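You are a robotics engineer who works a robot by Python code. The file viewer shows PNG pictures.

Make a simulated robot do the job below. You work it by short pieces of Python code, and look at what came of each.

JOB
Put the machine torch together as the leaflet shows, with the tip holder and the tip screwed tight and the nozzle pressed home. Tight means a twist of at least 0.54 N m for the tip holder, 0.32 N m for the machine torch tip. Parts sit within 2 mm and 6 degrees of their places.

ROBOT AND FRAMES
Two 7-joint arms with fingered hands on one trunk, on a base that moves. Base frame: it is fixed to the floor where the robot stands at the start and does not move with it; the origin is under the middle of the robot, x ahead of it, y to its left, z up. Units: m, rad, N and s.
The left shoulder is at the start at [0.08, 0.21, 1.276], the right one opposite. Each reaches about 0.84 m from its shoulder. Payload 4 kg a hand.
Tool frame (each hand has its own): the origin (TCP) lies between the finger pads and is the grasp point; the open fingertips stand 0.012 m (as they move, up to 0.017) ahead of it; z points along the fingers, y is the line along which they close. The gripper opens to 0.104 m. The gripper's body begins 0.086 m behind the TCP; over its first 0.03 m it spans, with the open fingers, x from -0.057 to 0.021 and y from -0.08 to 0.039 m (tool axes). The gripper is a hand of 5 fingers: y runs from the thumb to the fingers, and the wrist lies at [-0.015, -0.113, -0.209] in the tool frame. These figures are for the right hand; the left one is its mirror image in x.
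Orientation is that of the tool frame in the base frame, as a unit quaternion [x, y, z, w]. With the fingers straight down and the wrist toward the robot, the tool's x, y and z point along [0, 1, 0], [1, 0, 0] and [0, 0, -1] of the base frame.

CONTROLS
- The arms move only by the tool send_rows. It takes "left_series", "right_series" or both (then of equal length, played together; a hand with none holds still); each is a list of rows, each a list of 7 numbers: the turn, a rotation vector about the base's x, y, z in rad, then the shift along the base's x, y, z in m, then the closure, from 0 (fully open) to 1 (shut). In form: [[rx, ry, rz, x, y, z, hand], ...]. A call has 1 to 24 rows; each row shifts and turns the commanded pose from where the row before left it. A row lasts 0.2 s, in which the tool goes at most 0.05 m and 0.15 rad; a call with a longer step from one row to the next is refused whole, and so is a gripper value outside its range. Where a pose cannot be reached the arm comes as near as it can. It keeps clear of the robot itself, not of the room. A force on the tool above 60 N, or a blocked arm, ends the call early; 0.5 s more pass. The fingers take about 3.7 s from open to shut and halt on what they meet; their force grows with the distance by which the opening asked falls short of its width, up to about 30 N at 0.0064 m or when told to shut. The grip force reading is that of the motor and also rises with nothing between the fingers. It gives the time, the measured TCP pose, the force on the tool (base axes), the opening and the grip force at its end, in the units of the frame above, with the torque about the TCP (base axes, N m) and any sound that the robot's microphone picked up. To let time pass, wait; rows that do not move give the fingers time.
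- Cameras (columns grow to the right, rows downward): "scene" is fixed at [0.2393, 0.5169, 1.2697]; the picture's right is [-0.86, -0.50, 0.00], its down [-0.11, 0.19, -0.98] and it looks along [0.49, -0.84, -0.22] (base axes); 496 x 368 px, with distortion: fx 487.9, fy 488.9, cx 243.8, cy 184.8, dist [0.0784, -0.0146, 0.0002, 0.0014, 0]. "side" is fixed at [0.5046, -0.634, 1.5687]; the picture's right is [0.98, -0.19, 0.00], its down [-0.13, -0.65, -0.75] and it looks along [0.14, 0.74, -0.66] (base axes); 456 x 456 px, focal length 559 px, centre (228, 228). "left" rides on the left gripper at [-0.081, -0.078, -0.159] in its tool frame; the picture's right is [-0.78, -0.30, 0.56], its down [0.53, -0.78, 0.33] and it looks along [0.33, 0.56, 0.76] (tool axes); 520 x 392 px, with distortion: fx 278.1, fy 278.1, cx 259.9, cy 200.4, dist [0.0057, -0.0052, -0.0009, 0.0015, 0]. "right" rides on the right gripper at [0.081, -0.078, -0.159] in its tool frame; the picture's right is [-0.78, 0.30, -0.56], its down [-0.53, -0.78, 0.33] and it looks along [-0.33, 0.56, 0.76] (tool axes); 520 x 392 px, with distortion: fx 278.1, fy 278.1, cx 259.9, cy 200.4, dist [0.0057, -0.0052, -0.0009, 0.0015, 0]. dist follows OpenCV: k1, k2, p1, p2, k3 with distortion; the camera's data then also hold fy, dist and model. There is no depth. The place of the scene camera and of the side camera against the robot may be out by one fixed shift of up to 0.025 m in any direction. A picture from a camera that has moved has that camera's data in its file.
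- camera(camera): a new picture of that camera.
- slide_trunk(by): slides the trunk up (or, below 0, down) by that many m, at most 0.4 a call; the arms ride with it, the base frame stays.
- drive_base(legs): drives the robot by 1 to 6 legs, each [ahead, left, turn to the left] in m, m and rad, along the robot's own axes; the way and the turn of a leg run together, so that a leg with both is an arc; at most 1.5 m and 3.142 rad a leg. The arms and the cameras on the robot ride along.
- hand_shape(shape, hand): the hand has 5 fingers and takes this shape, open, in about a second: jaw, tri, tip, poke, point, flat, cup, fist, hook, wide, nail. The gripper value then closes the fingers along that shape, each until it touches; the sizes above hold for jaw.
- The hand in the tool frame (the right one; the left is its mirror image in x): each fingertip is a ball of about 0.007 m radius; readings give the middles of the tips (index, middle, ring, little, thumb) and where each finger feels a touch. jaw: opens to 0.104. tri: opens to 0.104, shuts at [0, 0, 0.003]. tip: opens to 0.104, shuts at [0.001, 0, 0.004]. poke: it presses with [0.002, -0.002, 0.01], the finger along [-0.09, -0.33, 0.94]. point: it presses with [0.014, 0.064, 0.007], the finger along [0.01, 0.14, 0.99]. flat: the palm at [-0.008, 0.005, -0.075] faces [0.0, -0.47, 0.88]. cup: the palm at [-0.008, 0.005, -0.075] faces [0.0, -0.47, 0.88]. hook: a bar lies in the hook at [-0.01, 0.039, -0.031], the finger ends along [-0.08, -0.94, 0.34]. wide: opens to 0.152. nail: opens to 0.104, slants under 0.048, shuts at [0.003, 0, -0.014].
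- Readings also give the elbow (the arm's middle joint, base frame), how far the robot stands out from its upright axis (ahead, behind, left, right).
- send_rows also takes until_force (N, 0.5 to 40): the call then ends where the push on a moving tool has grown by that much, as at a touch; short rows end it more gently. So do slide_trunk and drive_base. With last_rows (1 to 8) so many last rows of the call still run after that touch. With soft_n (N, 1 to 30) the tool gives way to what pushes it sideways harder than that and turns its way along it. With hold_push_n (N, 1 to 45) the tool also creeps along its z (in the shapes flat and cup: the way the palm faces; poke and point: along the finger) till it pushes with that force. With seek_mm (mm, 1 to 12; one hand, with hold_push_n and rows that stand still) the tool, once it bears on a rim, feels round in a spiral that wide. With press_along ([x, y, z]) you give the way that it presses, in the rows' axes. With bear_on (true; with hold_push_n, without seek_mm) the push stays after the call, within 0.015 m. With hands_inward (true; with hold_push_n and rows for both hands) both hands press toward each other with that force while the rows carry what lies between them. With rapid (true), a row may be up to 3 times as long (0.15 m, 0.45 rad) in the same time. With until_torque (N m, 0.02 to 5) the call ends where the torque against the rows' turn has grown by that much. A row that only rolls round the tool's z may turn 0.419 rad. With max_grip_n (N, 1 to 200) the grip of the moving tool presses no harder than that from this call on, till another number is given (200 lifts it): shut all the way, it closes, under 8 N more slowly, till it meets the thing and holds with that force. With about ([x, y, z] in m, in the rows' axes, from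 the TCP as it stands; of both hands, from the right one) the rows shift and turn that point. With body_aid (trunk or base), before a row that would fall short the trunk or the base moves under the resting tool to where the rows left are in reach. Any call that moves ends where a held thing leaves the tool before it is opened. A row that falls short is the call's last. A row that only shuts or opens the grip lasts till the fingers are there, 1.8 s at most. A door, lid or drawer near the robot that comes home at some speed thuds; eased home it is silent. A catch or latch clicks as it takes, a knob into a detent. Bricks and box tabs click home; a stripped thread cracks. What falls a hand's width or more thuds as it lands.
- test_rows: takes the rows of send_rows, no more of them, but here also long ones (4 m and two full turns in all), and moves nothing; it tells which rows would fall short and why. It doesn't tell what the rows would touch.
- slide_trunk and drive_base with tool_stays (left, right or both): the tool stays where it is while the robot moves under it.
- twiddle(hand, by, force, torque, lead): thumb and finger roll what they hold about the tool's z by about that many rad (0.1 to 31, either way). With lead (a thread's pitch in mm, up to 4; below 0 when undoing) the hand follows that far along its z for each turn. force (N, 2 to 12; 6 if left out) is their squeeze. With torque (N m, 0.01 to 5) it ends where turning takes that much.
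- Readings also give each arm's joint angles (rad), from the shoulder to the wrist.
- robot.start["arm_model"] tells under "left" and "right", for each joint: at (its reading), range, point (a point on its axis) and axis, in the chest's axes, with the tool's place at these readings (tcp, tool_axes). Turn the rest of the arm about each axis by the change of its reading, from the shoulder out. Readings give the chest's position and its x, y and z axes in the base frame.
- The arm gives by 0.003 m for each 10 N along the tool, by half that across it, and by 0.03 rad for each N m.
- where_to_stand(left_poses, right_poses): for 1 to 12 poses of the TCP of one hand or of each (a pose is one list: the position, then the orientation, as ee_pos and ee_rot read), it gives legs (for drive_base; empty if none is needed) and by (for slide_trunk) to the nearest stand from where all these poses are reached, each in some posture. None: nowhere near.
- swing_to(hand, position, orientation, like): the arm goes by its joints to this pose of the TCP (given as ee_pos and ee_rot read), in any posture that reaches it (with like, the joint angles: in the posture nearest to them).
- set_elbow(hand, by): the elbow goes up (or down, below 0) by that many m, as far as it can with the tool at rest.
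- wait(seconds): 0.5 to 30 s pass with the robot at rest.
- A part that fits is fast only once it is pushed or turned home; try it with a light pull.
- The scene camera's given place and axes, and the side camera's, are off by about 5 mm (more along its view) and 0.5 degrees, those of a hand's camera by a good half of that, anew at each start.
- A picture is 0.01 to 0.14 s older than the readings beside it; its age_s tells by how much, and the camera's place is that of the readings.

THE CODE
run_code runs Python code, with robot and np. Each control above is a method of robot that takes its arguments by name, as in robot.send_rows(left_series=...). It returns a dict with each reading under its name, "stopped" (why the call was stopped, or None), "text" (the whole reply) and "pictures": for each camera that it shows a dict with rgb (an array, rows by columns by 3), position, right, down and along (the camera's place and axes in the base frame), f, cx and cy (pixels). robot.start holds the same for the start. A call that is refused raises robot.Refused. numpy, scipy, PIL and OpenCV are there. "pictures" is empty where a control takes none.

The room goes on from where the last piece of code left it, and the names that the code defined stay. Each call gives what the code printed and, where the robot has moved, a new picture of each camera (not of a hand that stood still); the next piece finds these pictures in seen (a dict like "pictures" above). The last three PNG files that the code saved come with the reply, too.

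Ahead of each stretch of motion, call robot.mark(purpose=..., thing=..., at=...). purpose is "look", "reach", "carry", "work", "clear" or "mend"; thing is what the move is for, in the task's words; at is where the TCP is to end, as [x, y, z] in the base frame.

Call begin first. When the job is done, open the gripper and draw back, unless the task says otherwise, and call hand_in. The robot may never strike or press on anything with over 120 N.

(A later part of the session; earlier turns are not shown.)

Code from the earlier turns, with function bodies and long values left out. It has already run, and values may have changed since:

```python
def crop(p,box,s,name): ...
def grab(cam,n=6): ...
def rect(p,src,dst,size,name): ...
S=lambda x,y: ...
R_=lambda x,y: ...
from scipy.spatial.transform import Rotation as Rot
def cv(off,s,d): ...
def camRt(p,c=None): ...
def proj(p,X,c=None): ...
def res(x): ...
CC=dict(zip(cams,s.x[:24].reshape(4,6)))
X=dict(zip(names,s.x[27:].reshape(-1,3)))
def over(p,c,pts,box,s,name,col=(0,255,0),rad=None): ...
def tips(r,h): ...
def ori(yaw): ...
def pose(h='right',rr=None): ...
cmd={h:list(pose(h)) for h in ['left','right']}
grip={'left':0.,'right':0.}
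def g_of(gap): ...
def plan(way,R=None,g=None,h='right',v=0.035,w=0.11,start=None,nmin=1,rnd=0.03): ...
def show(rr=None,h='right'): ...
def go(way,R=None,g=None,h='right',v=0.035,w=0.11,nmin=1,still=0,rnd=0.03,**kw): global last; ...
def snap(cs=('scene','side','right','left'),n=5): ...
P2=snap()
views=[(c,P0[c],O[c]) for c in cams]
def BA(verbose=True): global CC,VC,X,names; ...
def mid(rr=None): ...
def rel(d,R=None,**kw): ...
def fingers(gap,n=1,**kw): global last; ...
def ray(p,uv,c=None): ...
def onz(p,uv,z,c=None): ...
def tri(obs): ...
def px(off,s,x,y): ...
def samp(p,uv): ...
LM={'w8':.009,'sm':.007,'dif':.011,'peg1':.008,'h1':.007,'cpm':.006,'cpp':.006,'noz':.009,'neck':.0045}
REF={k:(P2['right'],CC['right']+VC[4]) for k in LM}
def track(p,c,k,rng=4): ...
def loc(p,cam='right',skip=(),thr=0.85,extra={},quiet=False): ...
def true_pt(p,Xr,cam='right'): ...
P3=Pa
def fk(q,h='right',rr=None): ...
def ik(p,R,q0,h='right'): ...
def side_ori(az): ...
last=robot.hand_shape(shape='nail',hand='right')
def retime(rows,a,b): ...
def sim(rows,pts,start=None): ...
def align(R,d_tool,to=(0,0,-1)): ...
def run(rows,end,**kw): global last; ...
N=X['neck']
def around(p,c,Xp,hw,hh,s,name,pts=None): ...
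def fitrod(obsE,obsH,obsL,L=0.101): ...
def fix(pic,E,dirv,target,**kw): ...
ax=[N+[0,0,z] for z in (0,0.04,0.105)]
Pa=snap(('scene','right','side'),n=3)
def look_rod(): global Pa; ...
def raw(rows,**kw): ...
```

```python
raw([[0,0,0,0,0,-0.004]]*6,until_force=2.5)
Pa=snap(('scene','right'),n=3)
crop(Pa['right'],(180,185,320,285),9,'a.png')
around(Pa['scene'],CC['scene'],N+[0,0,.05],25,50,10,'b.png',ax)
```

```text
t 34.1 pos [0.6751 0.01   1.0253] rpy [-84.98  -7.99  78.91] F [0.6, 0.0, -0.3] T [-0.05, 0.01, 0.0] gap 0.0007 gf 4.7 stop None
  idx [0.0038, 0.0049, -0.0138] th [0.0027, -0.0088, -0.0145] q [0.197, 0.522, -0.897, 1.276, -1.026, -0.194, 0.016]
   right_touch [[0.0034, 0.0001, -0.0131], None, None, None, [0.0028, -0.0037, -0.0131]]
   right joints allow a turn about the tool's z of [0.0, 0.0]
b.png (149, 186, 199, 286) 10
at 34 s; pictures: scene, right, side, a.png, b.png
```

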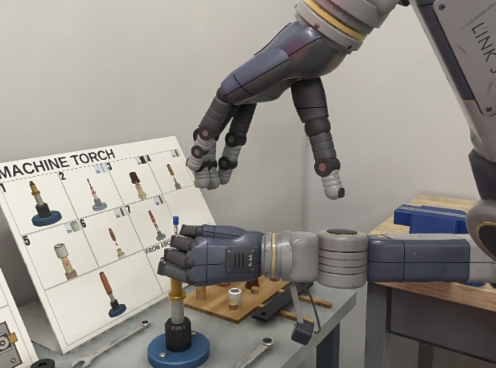

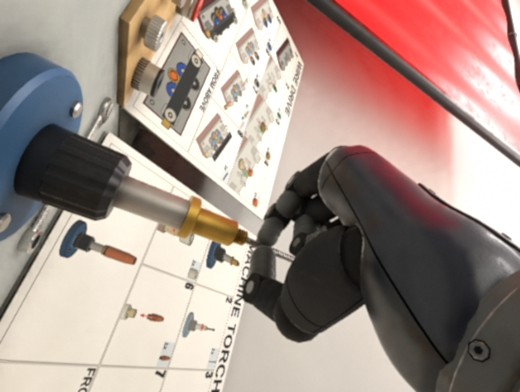

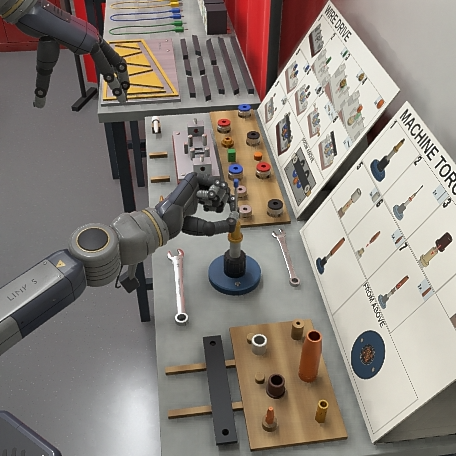

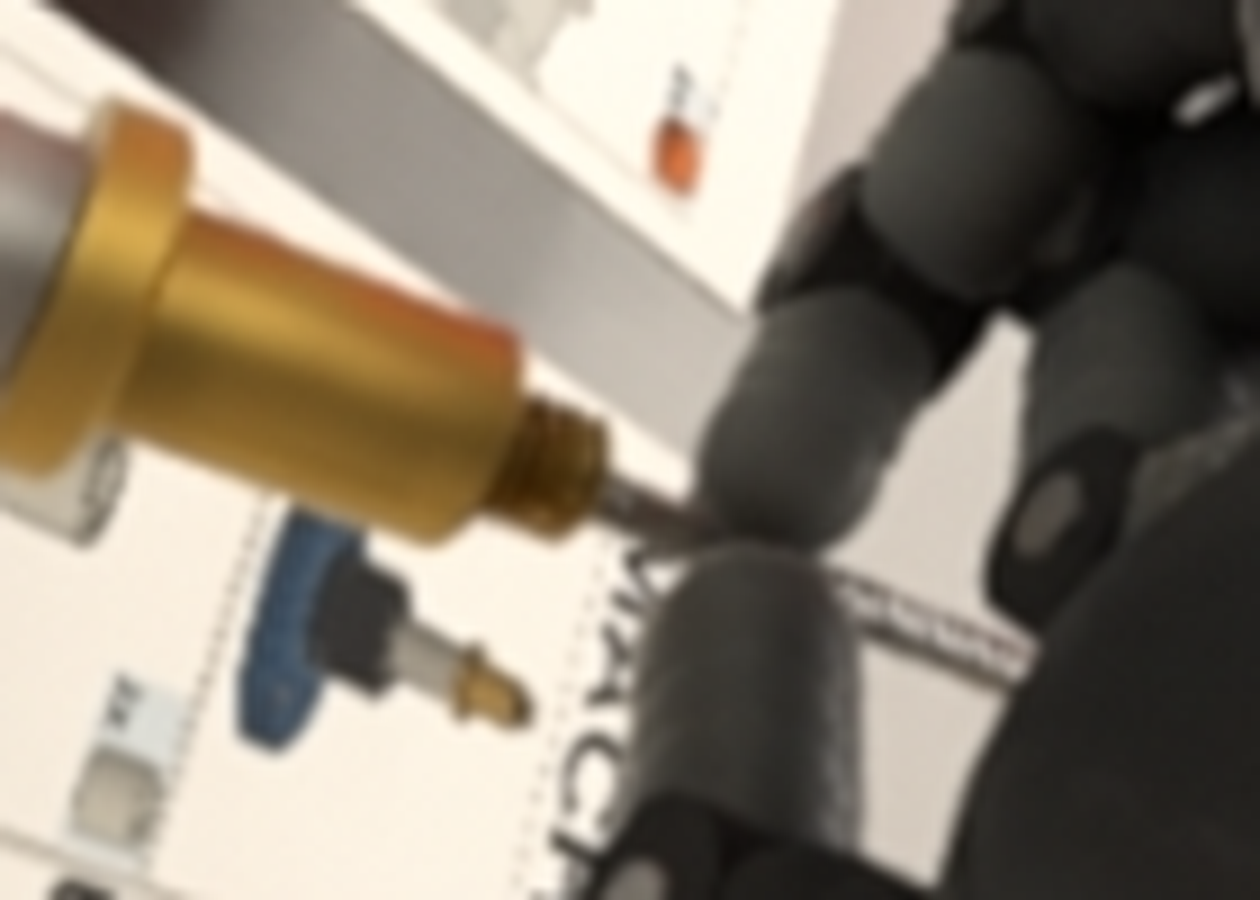

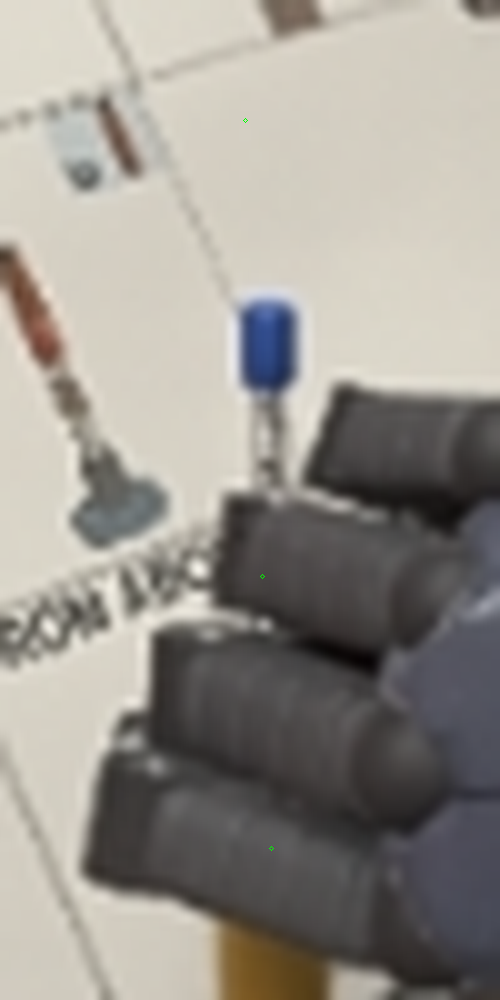

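```python
robot.mark(purpose='clear',thing='liner',at=[0.675,0.01,1.025])
fingers(0.022)
Pa=snap(('scene','right','side'),n=3)
crop(Pa['right'],(180,185,320,285),9,'a.png')
crop(Pa['side'],(210,185,262,245),16,'c.png')
```

```text
t 35.6 pos [0.6751 0.01   1.0256] rpy [-84.98  -7.99  78.91] F [0.4, 0.3, -0.5] T [0.03, -0.03, 0.03] gap 0.0224 gf 0.0 stop None
  idx [0.0036, 0.0179, -0.0151] th [0.0023, -0.0188, -0.0148] q [0.199, 0.524, -0.899, 1.278, -1.026, -0.194, 0.016]
   left_mean force [0.1, 0.02, 0.11]
   right_mean force [0.14, 0.06, -0.12]
   right joints allow a turn about the tool's z of [0.0, 0.0]
at 36 s; pictures: scene, right, side, a.png, c.png
```

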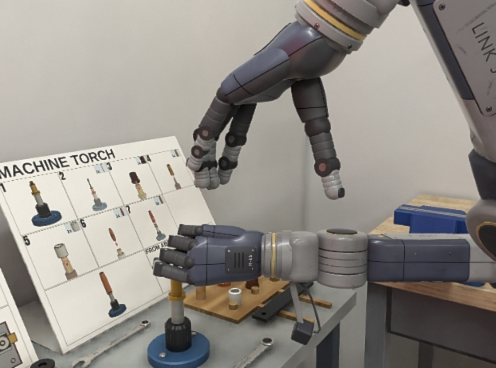

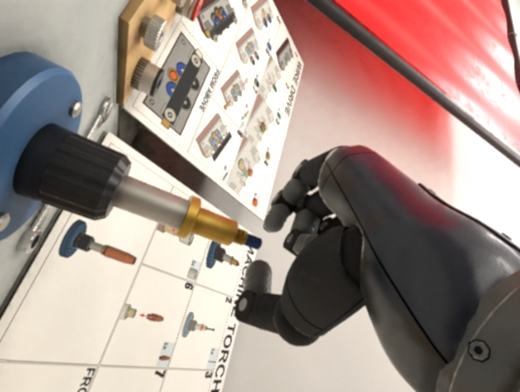

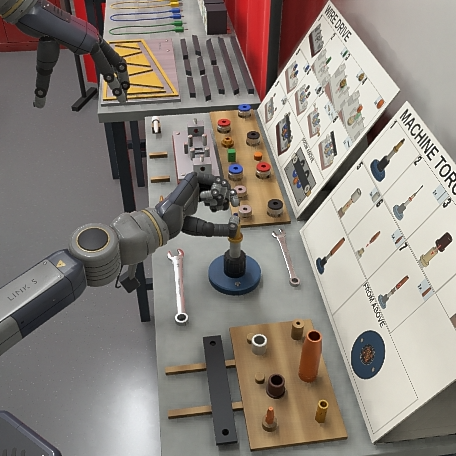

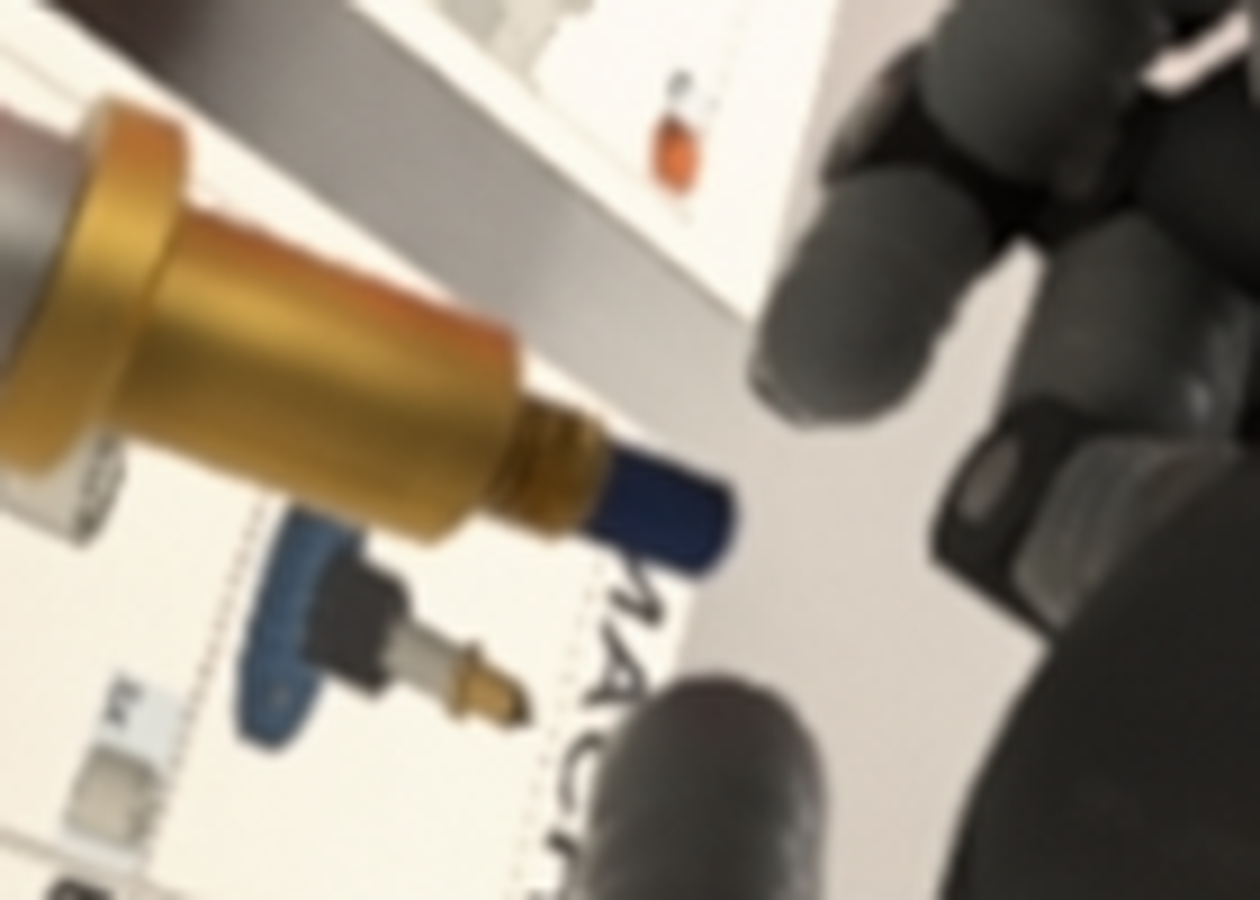

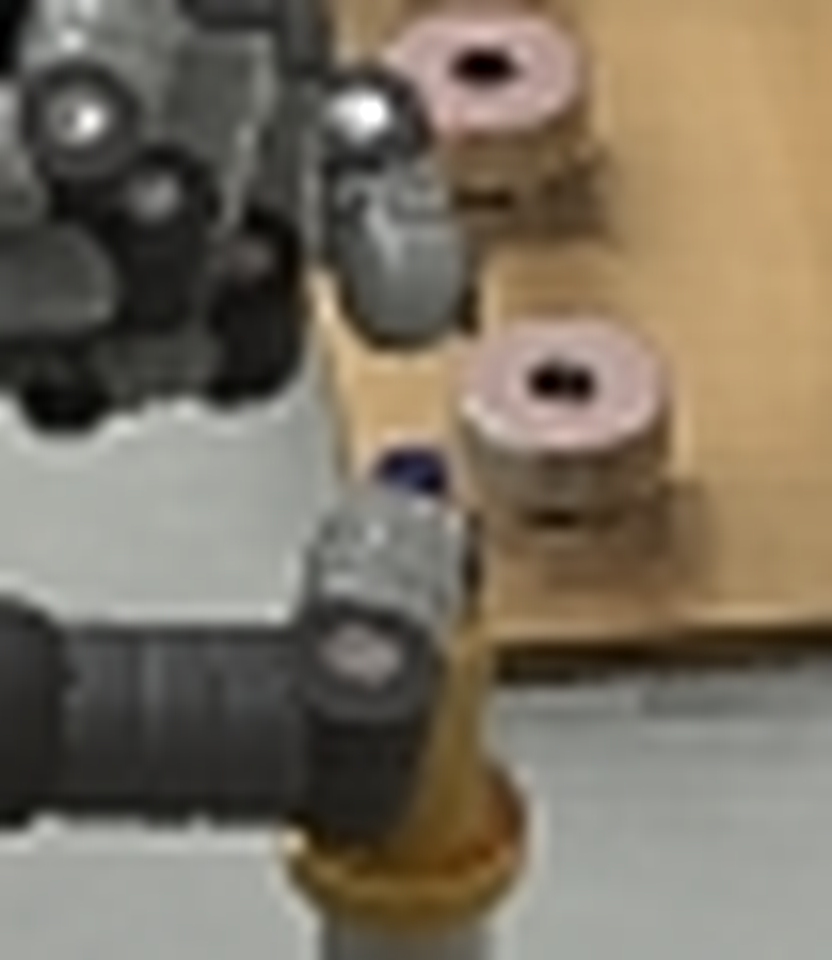

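```python
robot.mark(purpose='reach',thing='insulator',at=[0.672,-0.225,0.912])
p=cmd['right'][0]
rows,end=plan([p+[-0.005,0,0.055],[0.668,-0.12,1.08],[0.670,-0.222,1.03]],ori(-35),g=0.0,v=0.022,w=0.1); rows=retime(rows,0.12,1.0)
print(len(rows),np.linalg.norm(np.array(rows)[:,:3],axis=1).max())
t_=robot.test_rows(right_series=rows)['text']; print(t_)
if t_.startswith('every'):
    run(rows,end)
    last=robot.hand_shape(shape='tri',hand='right'); grip['right']=0; show(); print(last['right_fingertips'])
    P7=snap(); c=loc(P7['right'],skip=('neck',))
    over(P7['right'],c,[X[k] for k in ['ins','tip','hold','dif','noz','peg2']],(60,150,320,392),5,'a.png')
    crop(P7['scene'],(150,200,330,330),7,'b.png')
```

```text
24 0.13213737758272337
every row is in reach
right fingertips at the last pose, as now bent (base frame): [[0.686, -0.231, 1.043], [0.662, -0.227, 1.078], [0.65, -0.239, 1.088], [0.642, -0.249, 1.094], [0.655, -0.21, 1.045]]
t 41.5 pos [ 0.6692 -0.221   1.0301] rpy [ -0.15   0.21 -35.08] F [0.5, -0.4, -0.4] T [0.01, 0.03, 0.01] gap 0.0968 gf 0.1 stop None
  idx [0.0, 0.0576, 0.0036] th [0.0002, -0.0591, 0.0023] q [0.035, 0.953, -0.23, 1.112, -0.243, -1.567, 0.698]
   right joints allow a turn about the tool's z of [1.047, -1.92]
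t 42.4 pos [ 0.6692 -0.221   1.0302] rpy [ -0.15   0.21 -35.08] F [0.1, 0.3, -0.1] T [-0.01, 0.0, 0.03] gap 0.0932 gf 0.1 stop None
  idx [0.0082, 0.0575, 0.0028] th [0.0002, -0.0591, 0.0023] q [0.035, 0.953, -0.23, 1.112, -0.243, -1.567, 0.698]
[[0.0082, 0.0575, 0.0028], [-0.0095, 0.0528, 0.004], [-0.0257, -0.0074, -0.0548], [-0.0357, -0.0083, -0.0616], [0.0002, -0.0591, 0.0023]]
loc right [-0.0033 -0.0011 -0.0007 -0.     -0.0003  0.0011] {'dif': [-0.0, 0.1], 'peg1': [-0.2, 0.0], 'cpm': [0.2, -0.2], 'cpp': [-0.0, -0.0], 'noz': [0.0, 0.0]}
at 43 s; pictures: scene, right, side, a.png, b.png
```

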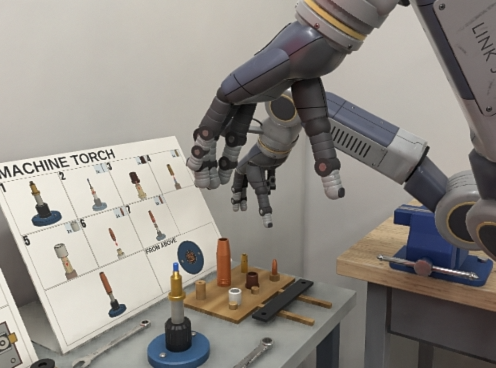

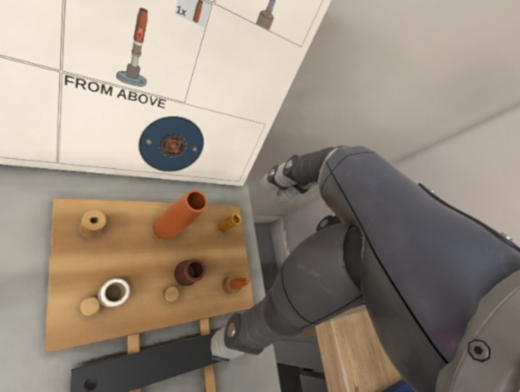

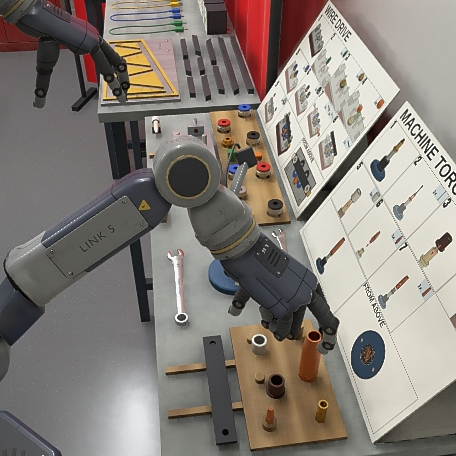

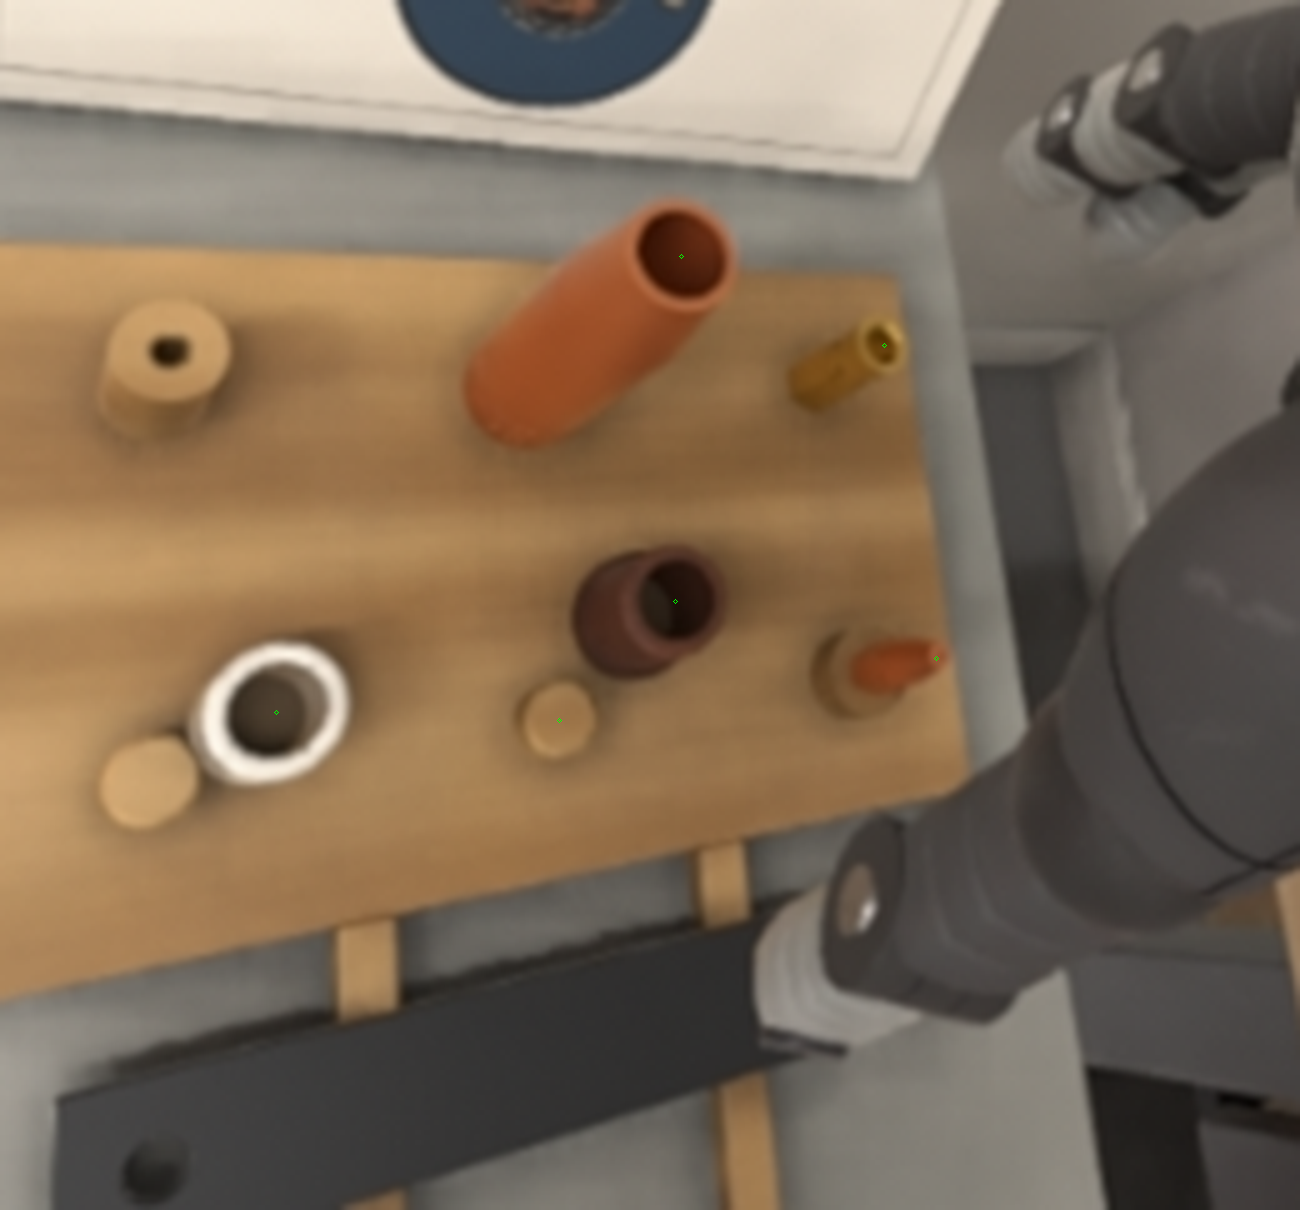

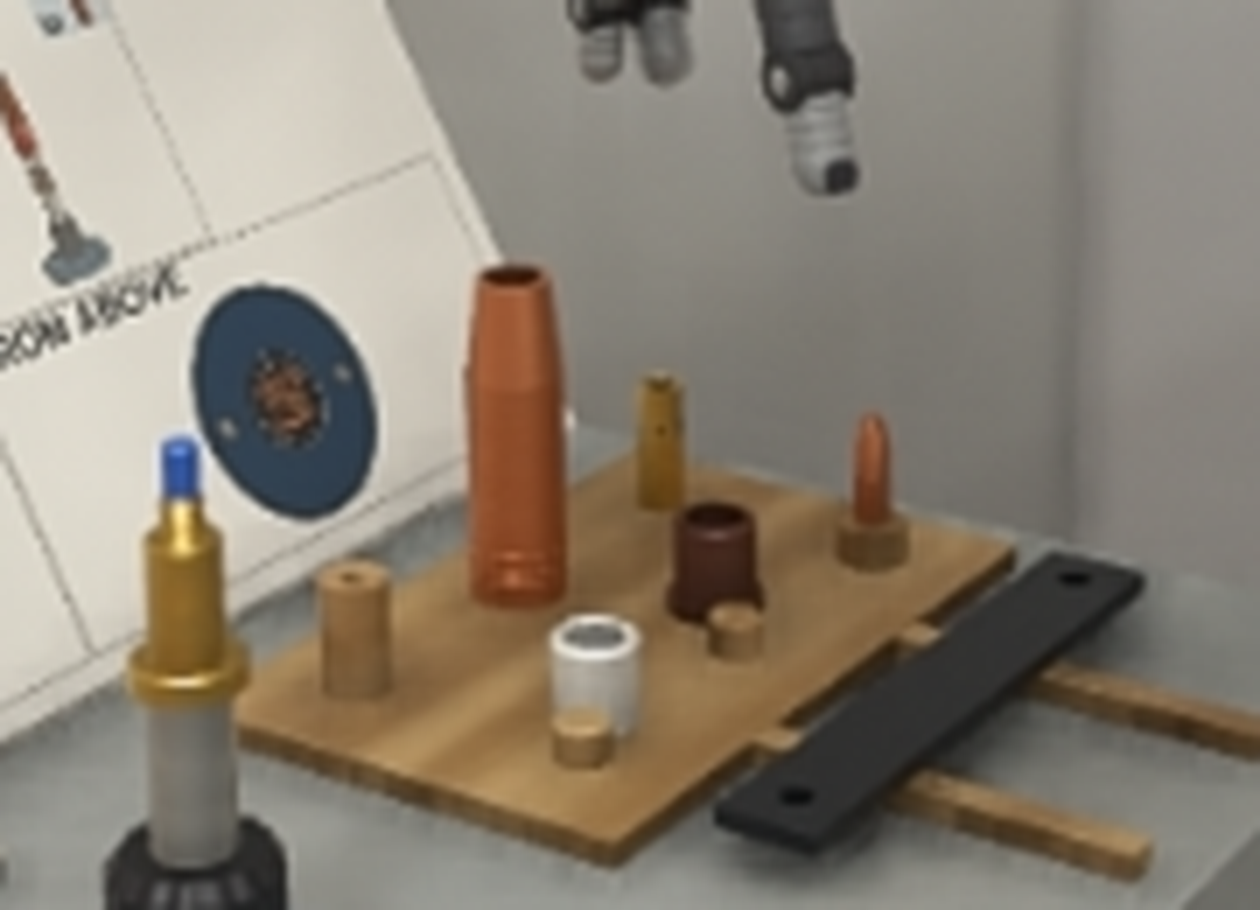

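```python
o=dict(P7['right']['ob']); o.update(cv((60,150),5,dict(ins=(676,600),hold=(882,344),tip=(937,657),peg2=(560,720),cmp=(899,276),h1=(156,1171))))
views.append(('right',P7['right'],o))
views.append(('right',P3['right'],{k:v for k,v in P3['right']['ob'].items()}))
BA(False); N=X['neck']; print({k:X[k] for k in ['neck','ins','hold','tip','dif','noz','cpm']})
for k in LM: REF[k]=(P2['right'],CC['right']+VC[4])
i7=len(views)-2
X['stand']=tri([(P7['right'],px((60,150),5,170,351),CC['right']+VC[i7]),(P3['side'],px((235,275),13,820,626),CC['side']),(P3['left'],px((360,40),11,713,174),CC['left']),(P3['right'],px((140,270),11,1070,653),CC['right']+VC[i7+1])])[0]
for k,rad in dict(peg2=.008,stand=.006,hold=.006,ins=.009).items(): LM[k]=rad; REF[k]=(P7['right'],CC['right']+VC[i7])
LM.pop('neck')
c=loc(P7['right']); ptrue=true_pt(P7['right'],pose()[0]); print(ptrue,cmd['right'][0])
rel(np.r_[X['ins'][:2],0.938]-ptrue,g=g_of(0.038),v=0.012,max_grip_n=8)
Pa=snap(('scene','right','side'),n=3); c=loc(Pa['right']); print(true_pt(Pa['right'],pose()[0]),last['right_fingertips'])
T=true_pt(Pa['right'],tips(last,'right'))[[0,1,4]]
over(Pa['right'],c,T,(120,140,330,350),5,'a.png',rad=.007)
over(Pa['scene'],CC['scene'],T,(200,210,310,320),9,'b.png',rad=.007)
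```

```text
43.03240142915096 324 {'scene': array([ 0.0069,  0.0031, -0.0022, -0.0116, -0.0135,  0.0088]), 'side': array([ 0.0002, -0.0019,  0.0028,  0.018 , -0.0026, -0.0061]), 'left': array([ 0.0056, -0.0018,  0.0017,  0.0002,  0.0014,  0.0002]), 'right': array([ 0.0005, -0.0001, -0.0041, -0.0001,  0.0003,  0.0006])}
{'neck': array([0.6611, 0.0107, 1.0098]), 'ins': array([ 0.6719, -0.224 ,  0.9152]), 'hold': array([ 0.7198, -0.2769,  0.926 ]), 'tip': array([ 0.6502, -0.2727,  0.9306]), 'dif': array([ 0.6647, -0.1515,  0.9129]), 'noz': array([ 0.7239, -0.2075,  0.9784]), 'cpm': array([ 0.63  , -0.103 ,  0.8891])}
loc right [-0.0005 -0.0002 -0.0001 -0.0001 -0.0001  0.0001] {'dif': [-0.0, 0.1], 'peg1': [-0.2, 0.0], 'cpm': [0.2, -0.1], 'cpp': [-0.1, -0.0], 'noz': [-0.0, -0.1], 'peg2': [-0.0, 0.0], 'stand': [0.1, -0.0], 'hold': [0.0, 0.1], 'ins': [0.0, 0.0]}
[ 0.6694 -0.2211  1.0301] [ 0.67  -0.222  1.03 ]
t 47.6 pos [ 0.6728 -0.2262  0.9389] rpy [ -0.15   0.21 -35.08] F [0.2, 0.0, 0.1] T [0.04, 0.01, 0.03] gap 0.0352 gf 0.1 stop None
  idx [0.0087, 0.0263, 0.0035] th [0.0006, -0.0276, 0.0025] q [0.04, 0.822, -0.237, 1.007, -0.274, -1.346, 0.773]
   right joints allow a turn about the tool's z of [0.873, -1.745]
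loc right [ 0.0009  0.0011  0.0018  0.      0.0002 -0.0009] {'dif': [0.2, -0.0], 'peg1': [-0.3, -0.1], 'cpp': [-0.4, 0.1], 'noz': [-0.2, 0.1], 'peg2': [-0.0, 0.7], 'stand': [0.5, -0.1], 'ins': [0.6, -0.2]}
[ 0.6722 -0.2255  0.9394] [[0.0087, 0.0263, 0.0035], [-0.0088, 0.0257, 0.0039], [-0.0245, -0.007, -0.0564], [-0.0376, -0.0074, -0.0623], [0.0006, -0.0276, 0.0025]]
at 48 s; pictures: scene, right, side, a.png, b.png
```

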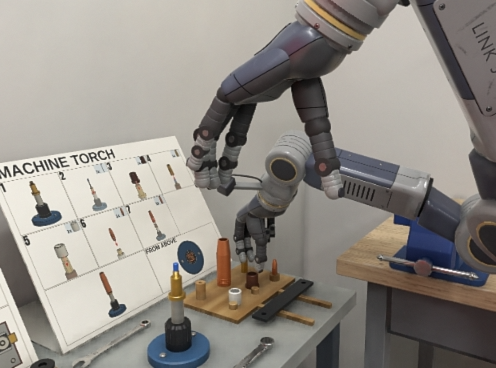

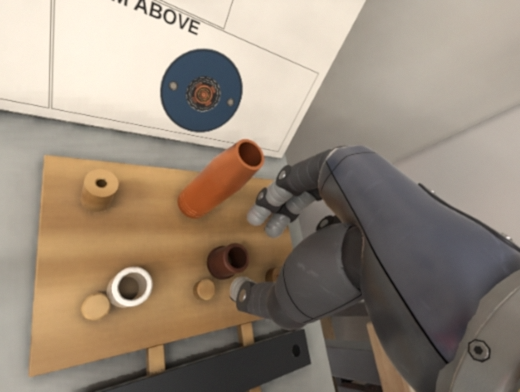

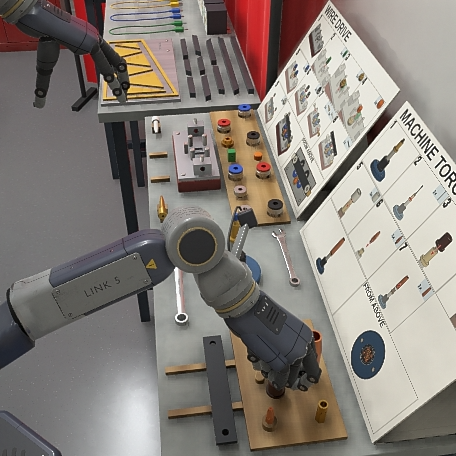

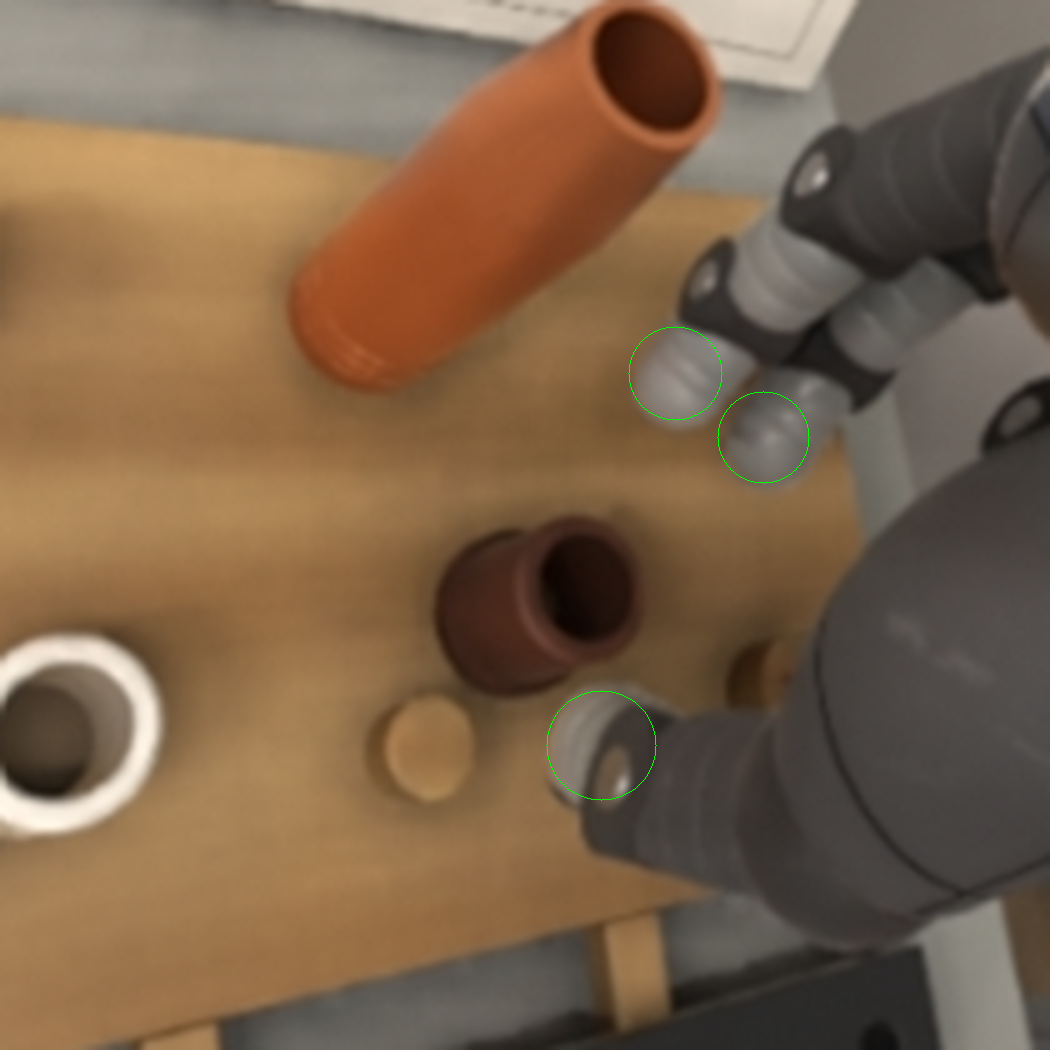

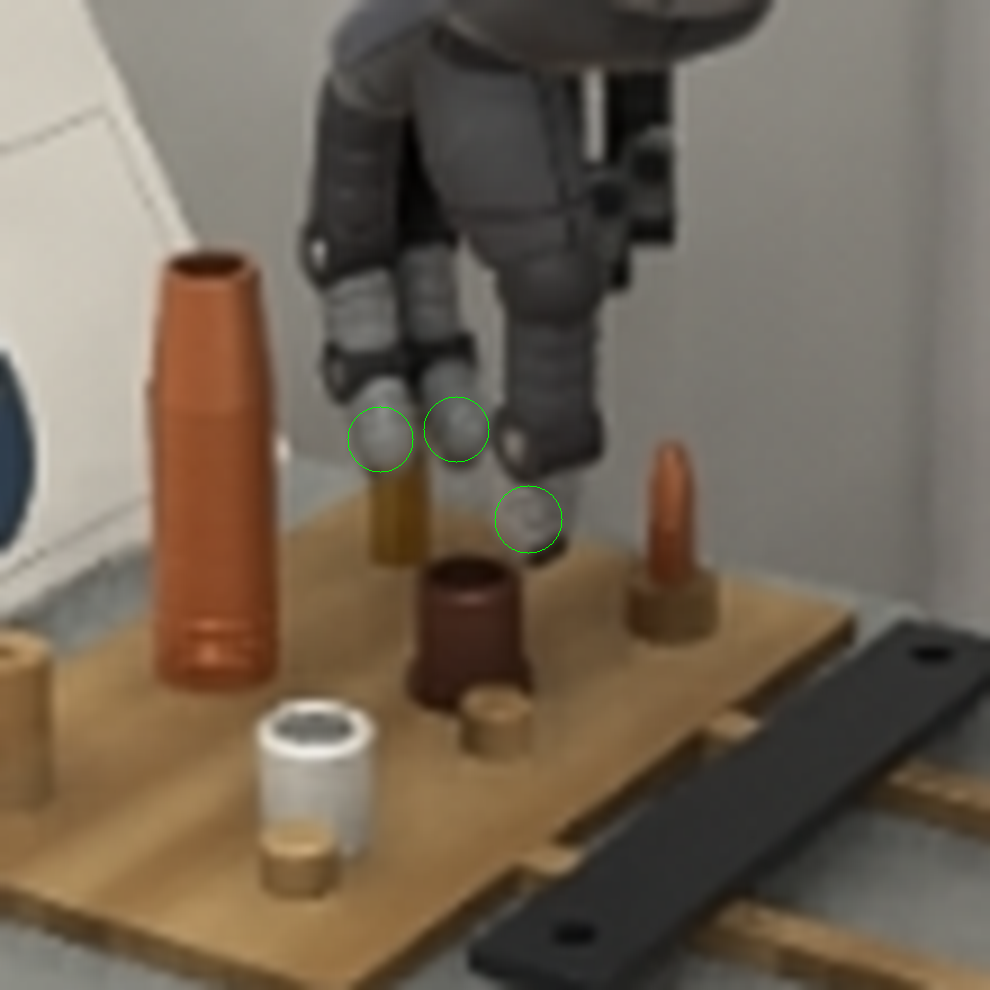

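```python
def tcp_true(pic): return true_pt(pic,pose()[0])
rel(np.array([0.6712,-0.2235,0.9122])-tcp_true(Pa['right']),v=0.01,until_force=4)
fingers(None,n=1,max_grip_n=8)
Pa=snap(('scene','right','side'),n=3); c=loc(Pa['right'],skip=('ins',)); print(tcp_true(Pa['right']),last['right_fingertips'])
over(Pa['right'],c,[X['ins']],(170,170,330,330),7,'a.png')
over(Pa['scene'],CC['scene'],[],(200,210,310,320),9,'b.png')
```

```text
t 49.1 pos [ 0.6703 -0.2248  0.9093] rpy [ -0.2    0.11 -35.08] F [0.0, -0.3, 0.6] T [0.0, 0.01, 0.03] gap 0.0352 gf 0.0 stop None
  idx [0.0087, 0.0263, 0.0035] th [0.0006, -0.0276, 0.0025] q [0.035, 0.791, -0.241, 0.963, -0.288, -1.278, 0.806]
   right joints allow a turn about the tool's z of [0.873, -1.745]
t 50.8 pos [ 0.6702 -0.225   0.9094] rpy [ -0.15   0.21 -35.08] F [0.1, 0.6, -0.3] T [-0.01, 0.02, -0.01] gap 0.0133 gf 8.3 stop None
  idx [0.0084, 0.0137, 0.0035] th [0.0001, -0.0162, 0.0035] q [0.035, 0.791, -0.241, 0.963, -0.288, -1.279, 0.806]
   left_mean force [-0.05, 0.07, -0.07]
   right_mean force [0.04, -0.01, 0.1]
   right_touch [[0.0061, 0.0086, 0.0032], [-0.0069, 0.0086, 0.0037], None, None, [0.0009, -0.011, 0.0033]]
   right joints allow a turn about the tool's z of [0.873, -1.745]
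loc right [ 0.0014  0.0009  0.0007  0.0013  0.0006 -0.0004] {'dif': [0.5, 0.1], 'peg1': [-0.4, -0.0], 'cpp': [-0.3, 0.2], 'noz': [-0.0, 0.0], 'stand': [0.7, -0.2]}
[ 0.669  -0.2257  0.9101] [[0.0084, 0.0137, 0.0035], [-0.0094, 0.0127, 0.0047], [-0.0251, -0.008, -0.0606], [-0.0361, -0.0081, -0.0671], [0.0001, -0.0162, 0.0035]]
at 51 s; pictures: scene, right, side, a.png, b.png
```

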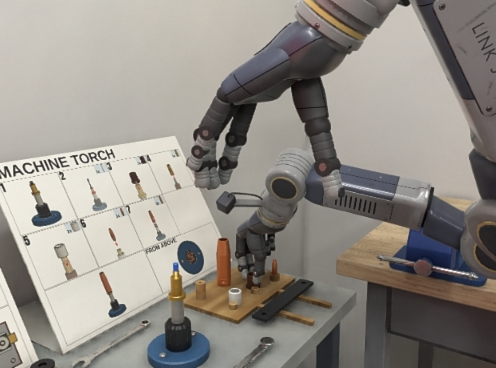

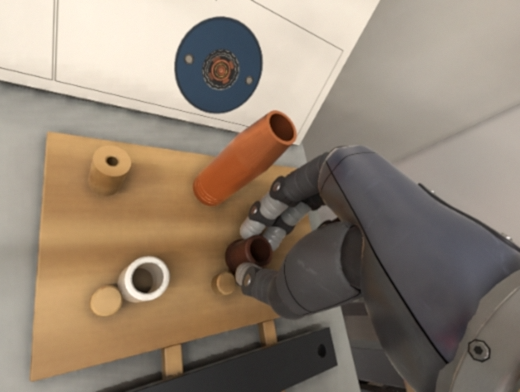

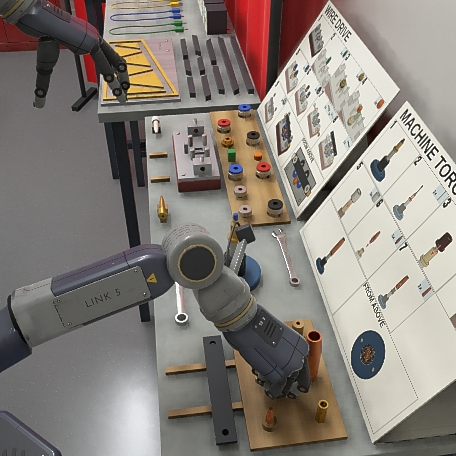

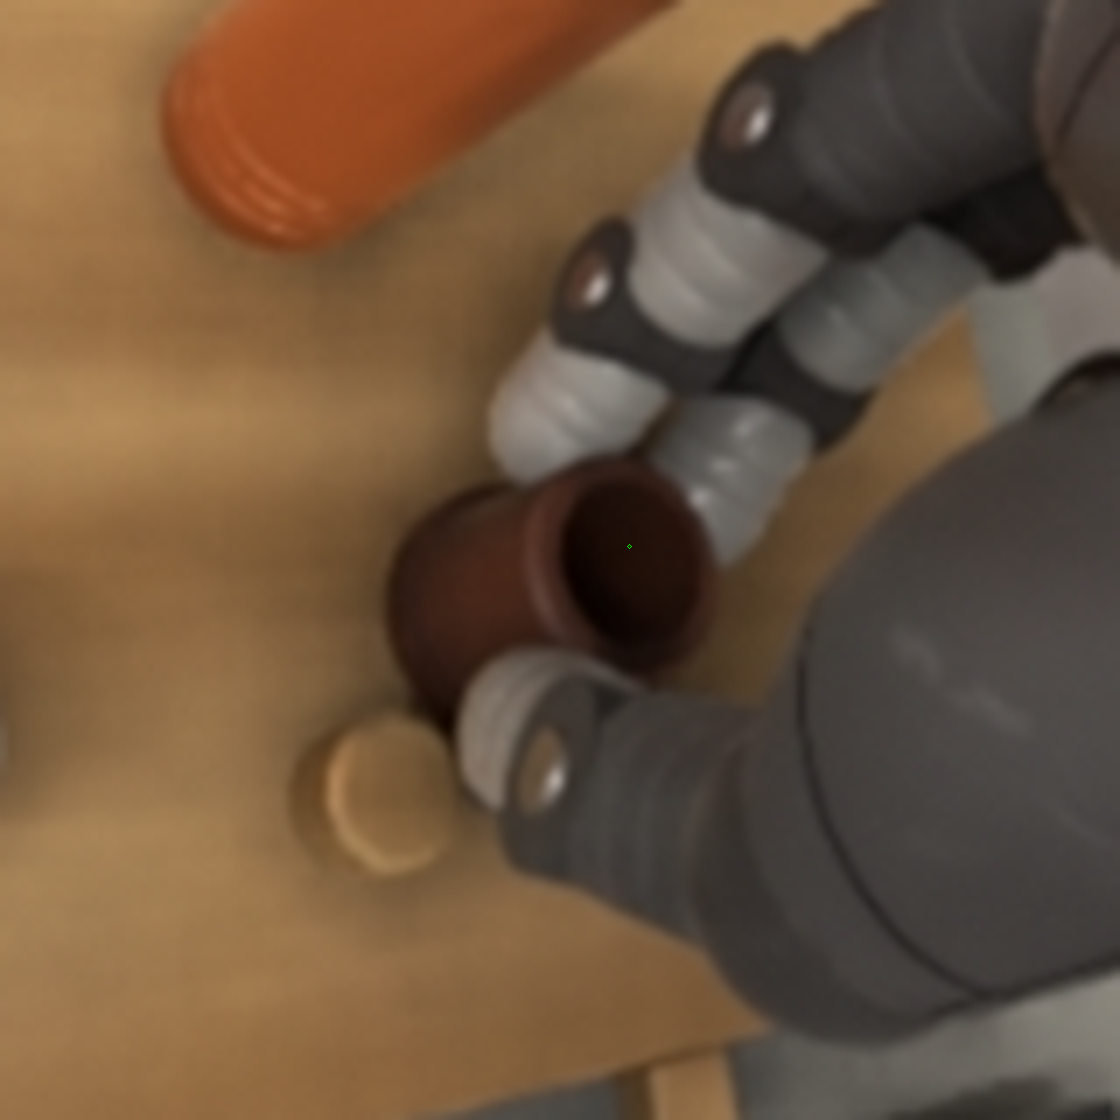

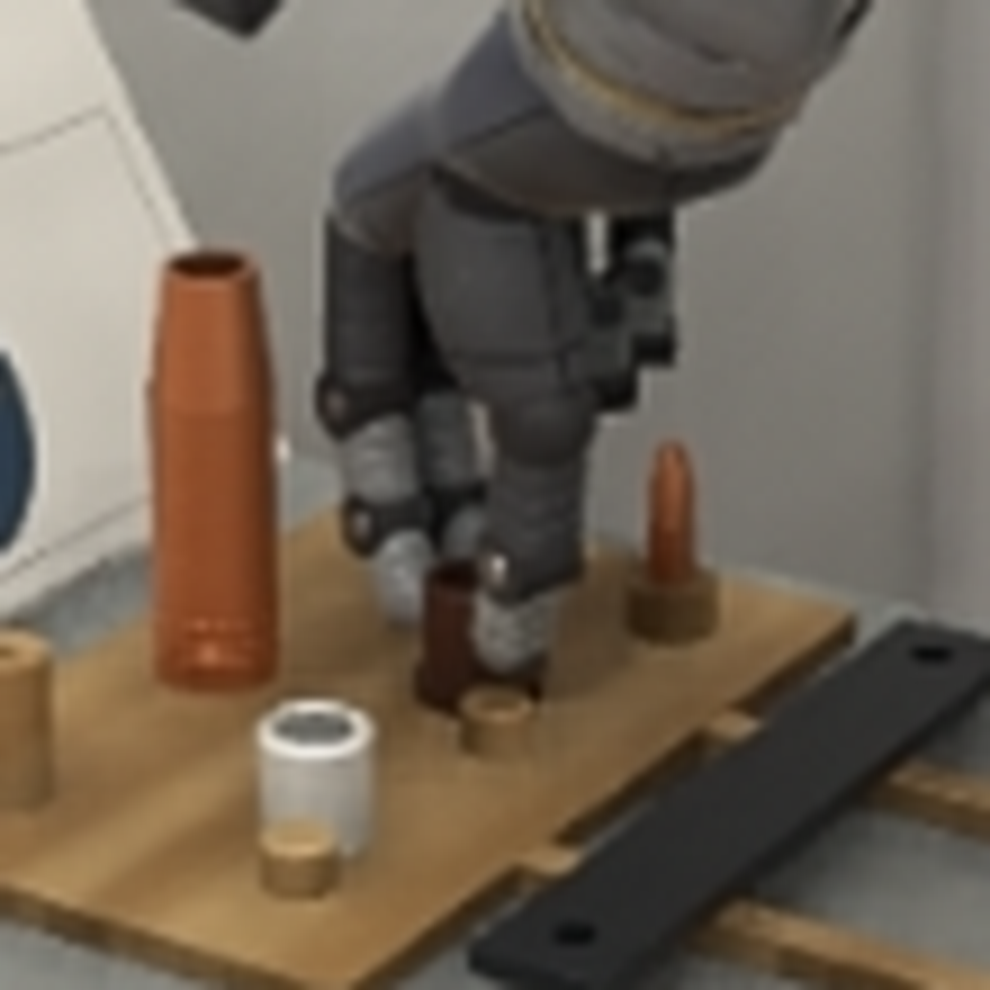

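```python
robot.mark(purpose='carry',thing='insulator',at=[N[0],N[1],0.997])
def carry(target,yaw,zup,a=0.3,v=0.022,g=None,b=0.95,zmid=None):
    p=cmd['right'][0]; target=np.array(target)
    rows,end=plan([np.r_[p[:2],zup],np.r_[target[:2],zmid or target[2]+0.022],target],ori(yaw),g=g,v=v,w=0.075,rnd=0.04); rows=retime(rows,a,b)
    assert np.linalg.norm(np.array(rows)[:,:3],axis=1).max()<0.15
    t_=robot.test_rows(right_series=rows)['text']
    assert t_.startswith('every'),t_
    return run(rows,end)
carry([N[0],N[1],1.048],40,1.04)
def ring(c,r,n=24): return [np.array(c)+[r*np.cos(a),r*np.sin(a),0] for a in np.linspace(0,2*np.pi,n,endpoint=False)]
def look_neck(zc=0.015,pts=None,cs=('scene','right','side')):
    global Pa,BX
    Pa=snap(cs,n=4); c=loc(Pa['right'],skip=('ins','peg2','hold','noz','dif','peg1','stand','cpm','cpp','h1')); Pa['right']['c']=c; print('tcp',tcp_true(Pa['right']),'cmd',cmd['right'][0])
    pts=[N+[0,0,z] for z in np.arange(-0.03,0.081,0.01)] if pts is None else pts
    BX={'right':(around(Pa['right'],c,N+[0,0,zc],55,45,11,'a.png',pts),11),'scene':(around(Pa['scene'],CC['scene'],N+[0,0,zc],28,34,15,'b.png',pts),15)}
    k=cs[2]; BX[k]=(around(Pa[k],CC[k],N+[0,0,zc],26,30,16,'c.png',pts),16)
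look_neck()
```

```text
t 56.5 pos [0.6596 0.0098 1.0493] rpy [ 0.1   0.05 39.95] F [-1.1, -0.9, 0.7] T [0.0, -0.03, 0.0] gap 0.0121 gf 7.9 stop None
  idx [0.0096, 0.0131, 0.0051] th [0.0009, -0.0171, 0.0023] q [-0.162, 1.079, -0.229, 0.934, 0.424, -1.375, -0.311]
   right_touch [[0.0058, 0.0093, 0.0053], [-0.006, 0.0094, 0.0043], None, None, [0.0008, -0.01, 0.0034]]
   right joints allow a turn about the tool's z of [1.745, -0.698]
loc right [ 0.0009 -0.0006  0.0004  0.0002  0.0002 -0.    ] {'sm': [0.0, 0.0]}
tcp [0.6597 0.0093 1.0494] cmd [0.6611 0.0107 1.048 ]
a.png (185, 210, 295, 300) 11
b.png (147, 226, 203, 294) 15
c.png (208, 181, 260, 241) 16
at 57 s; pictures: scene, right, side, a.png, b.png, c.png
```

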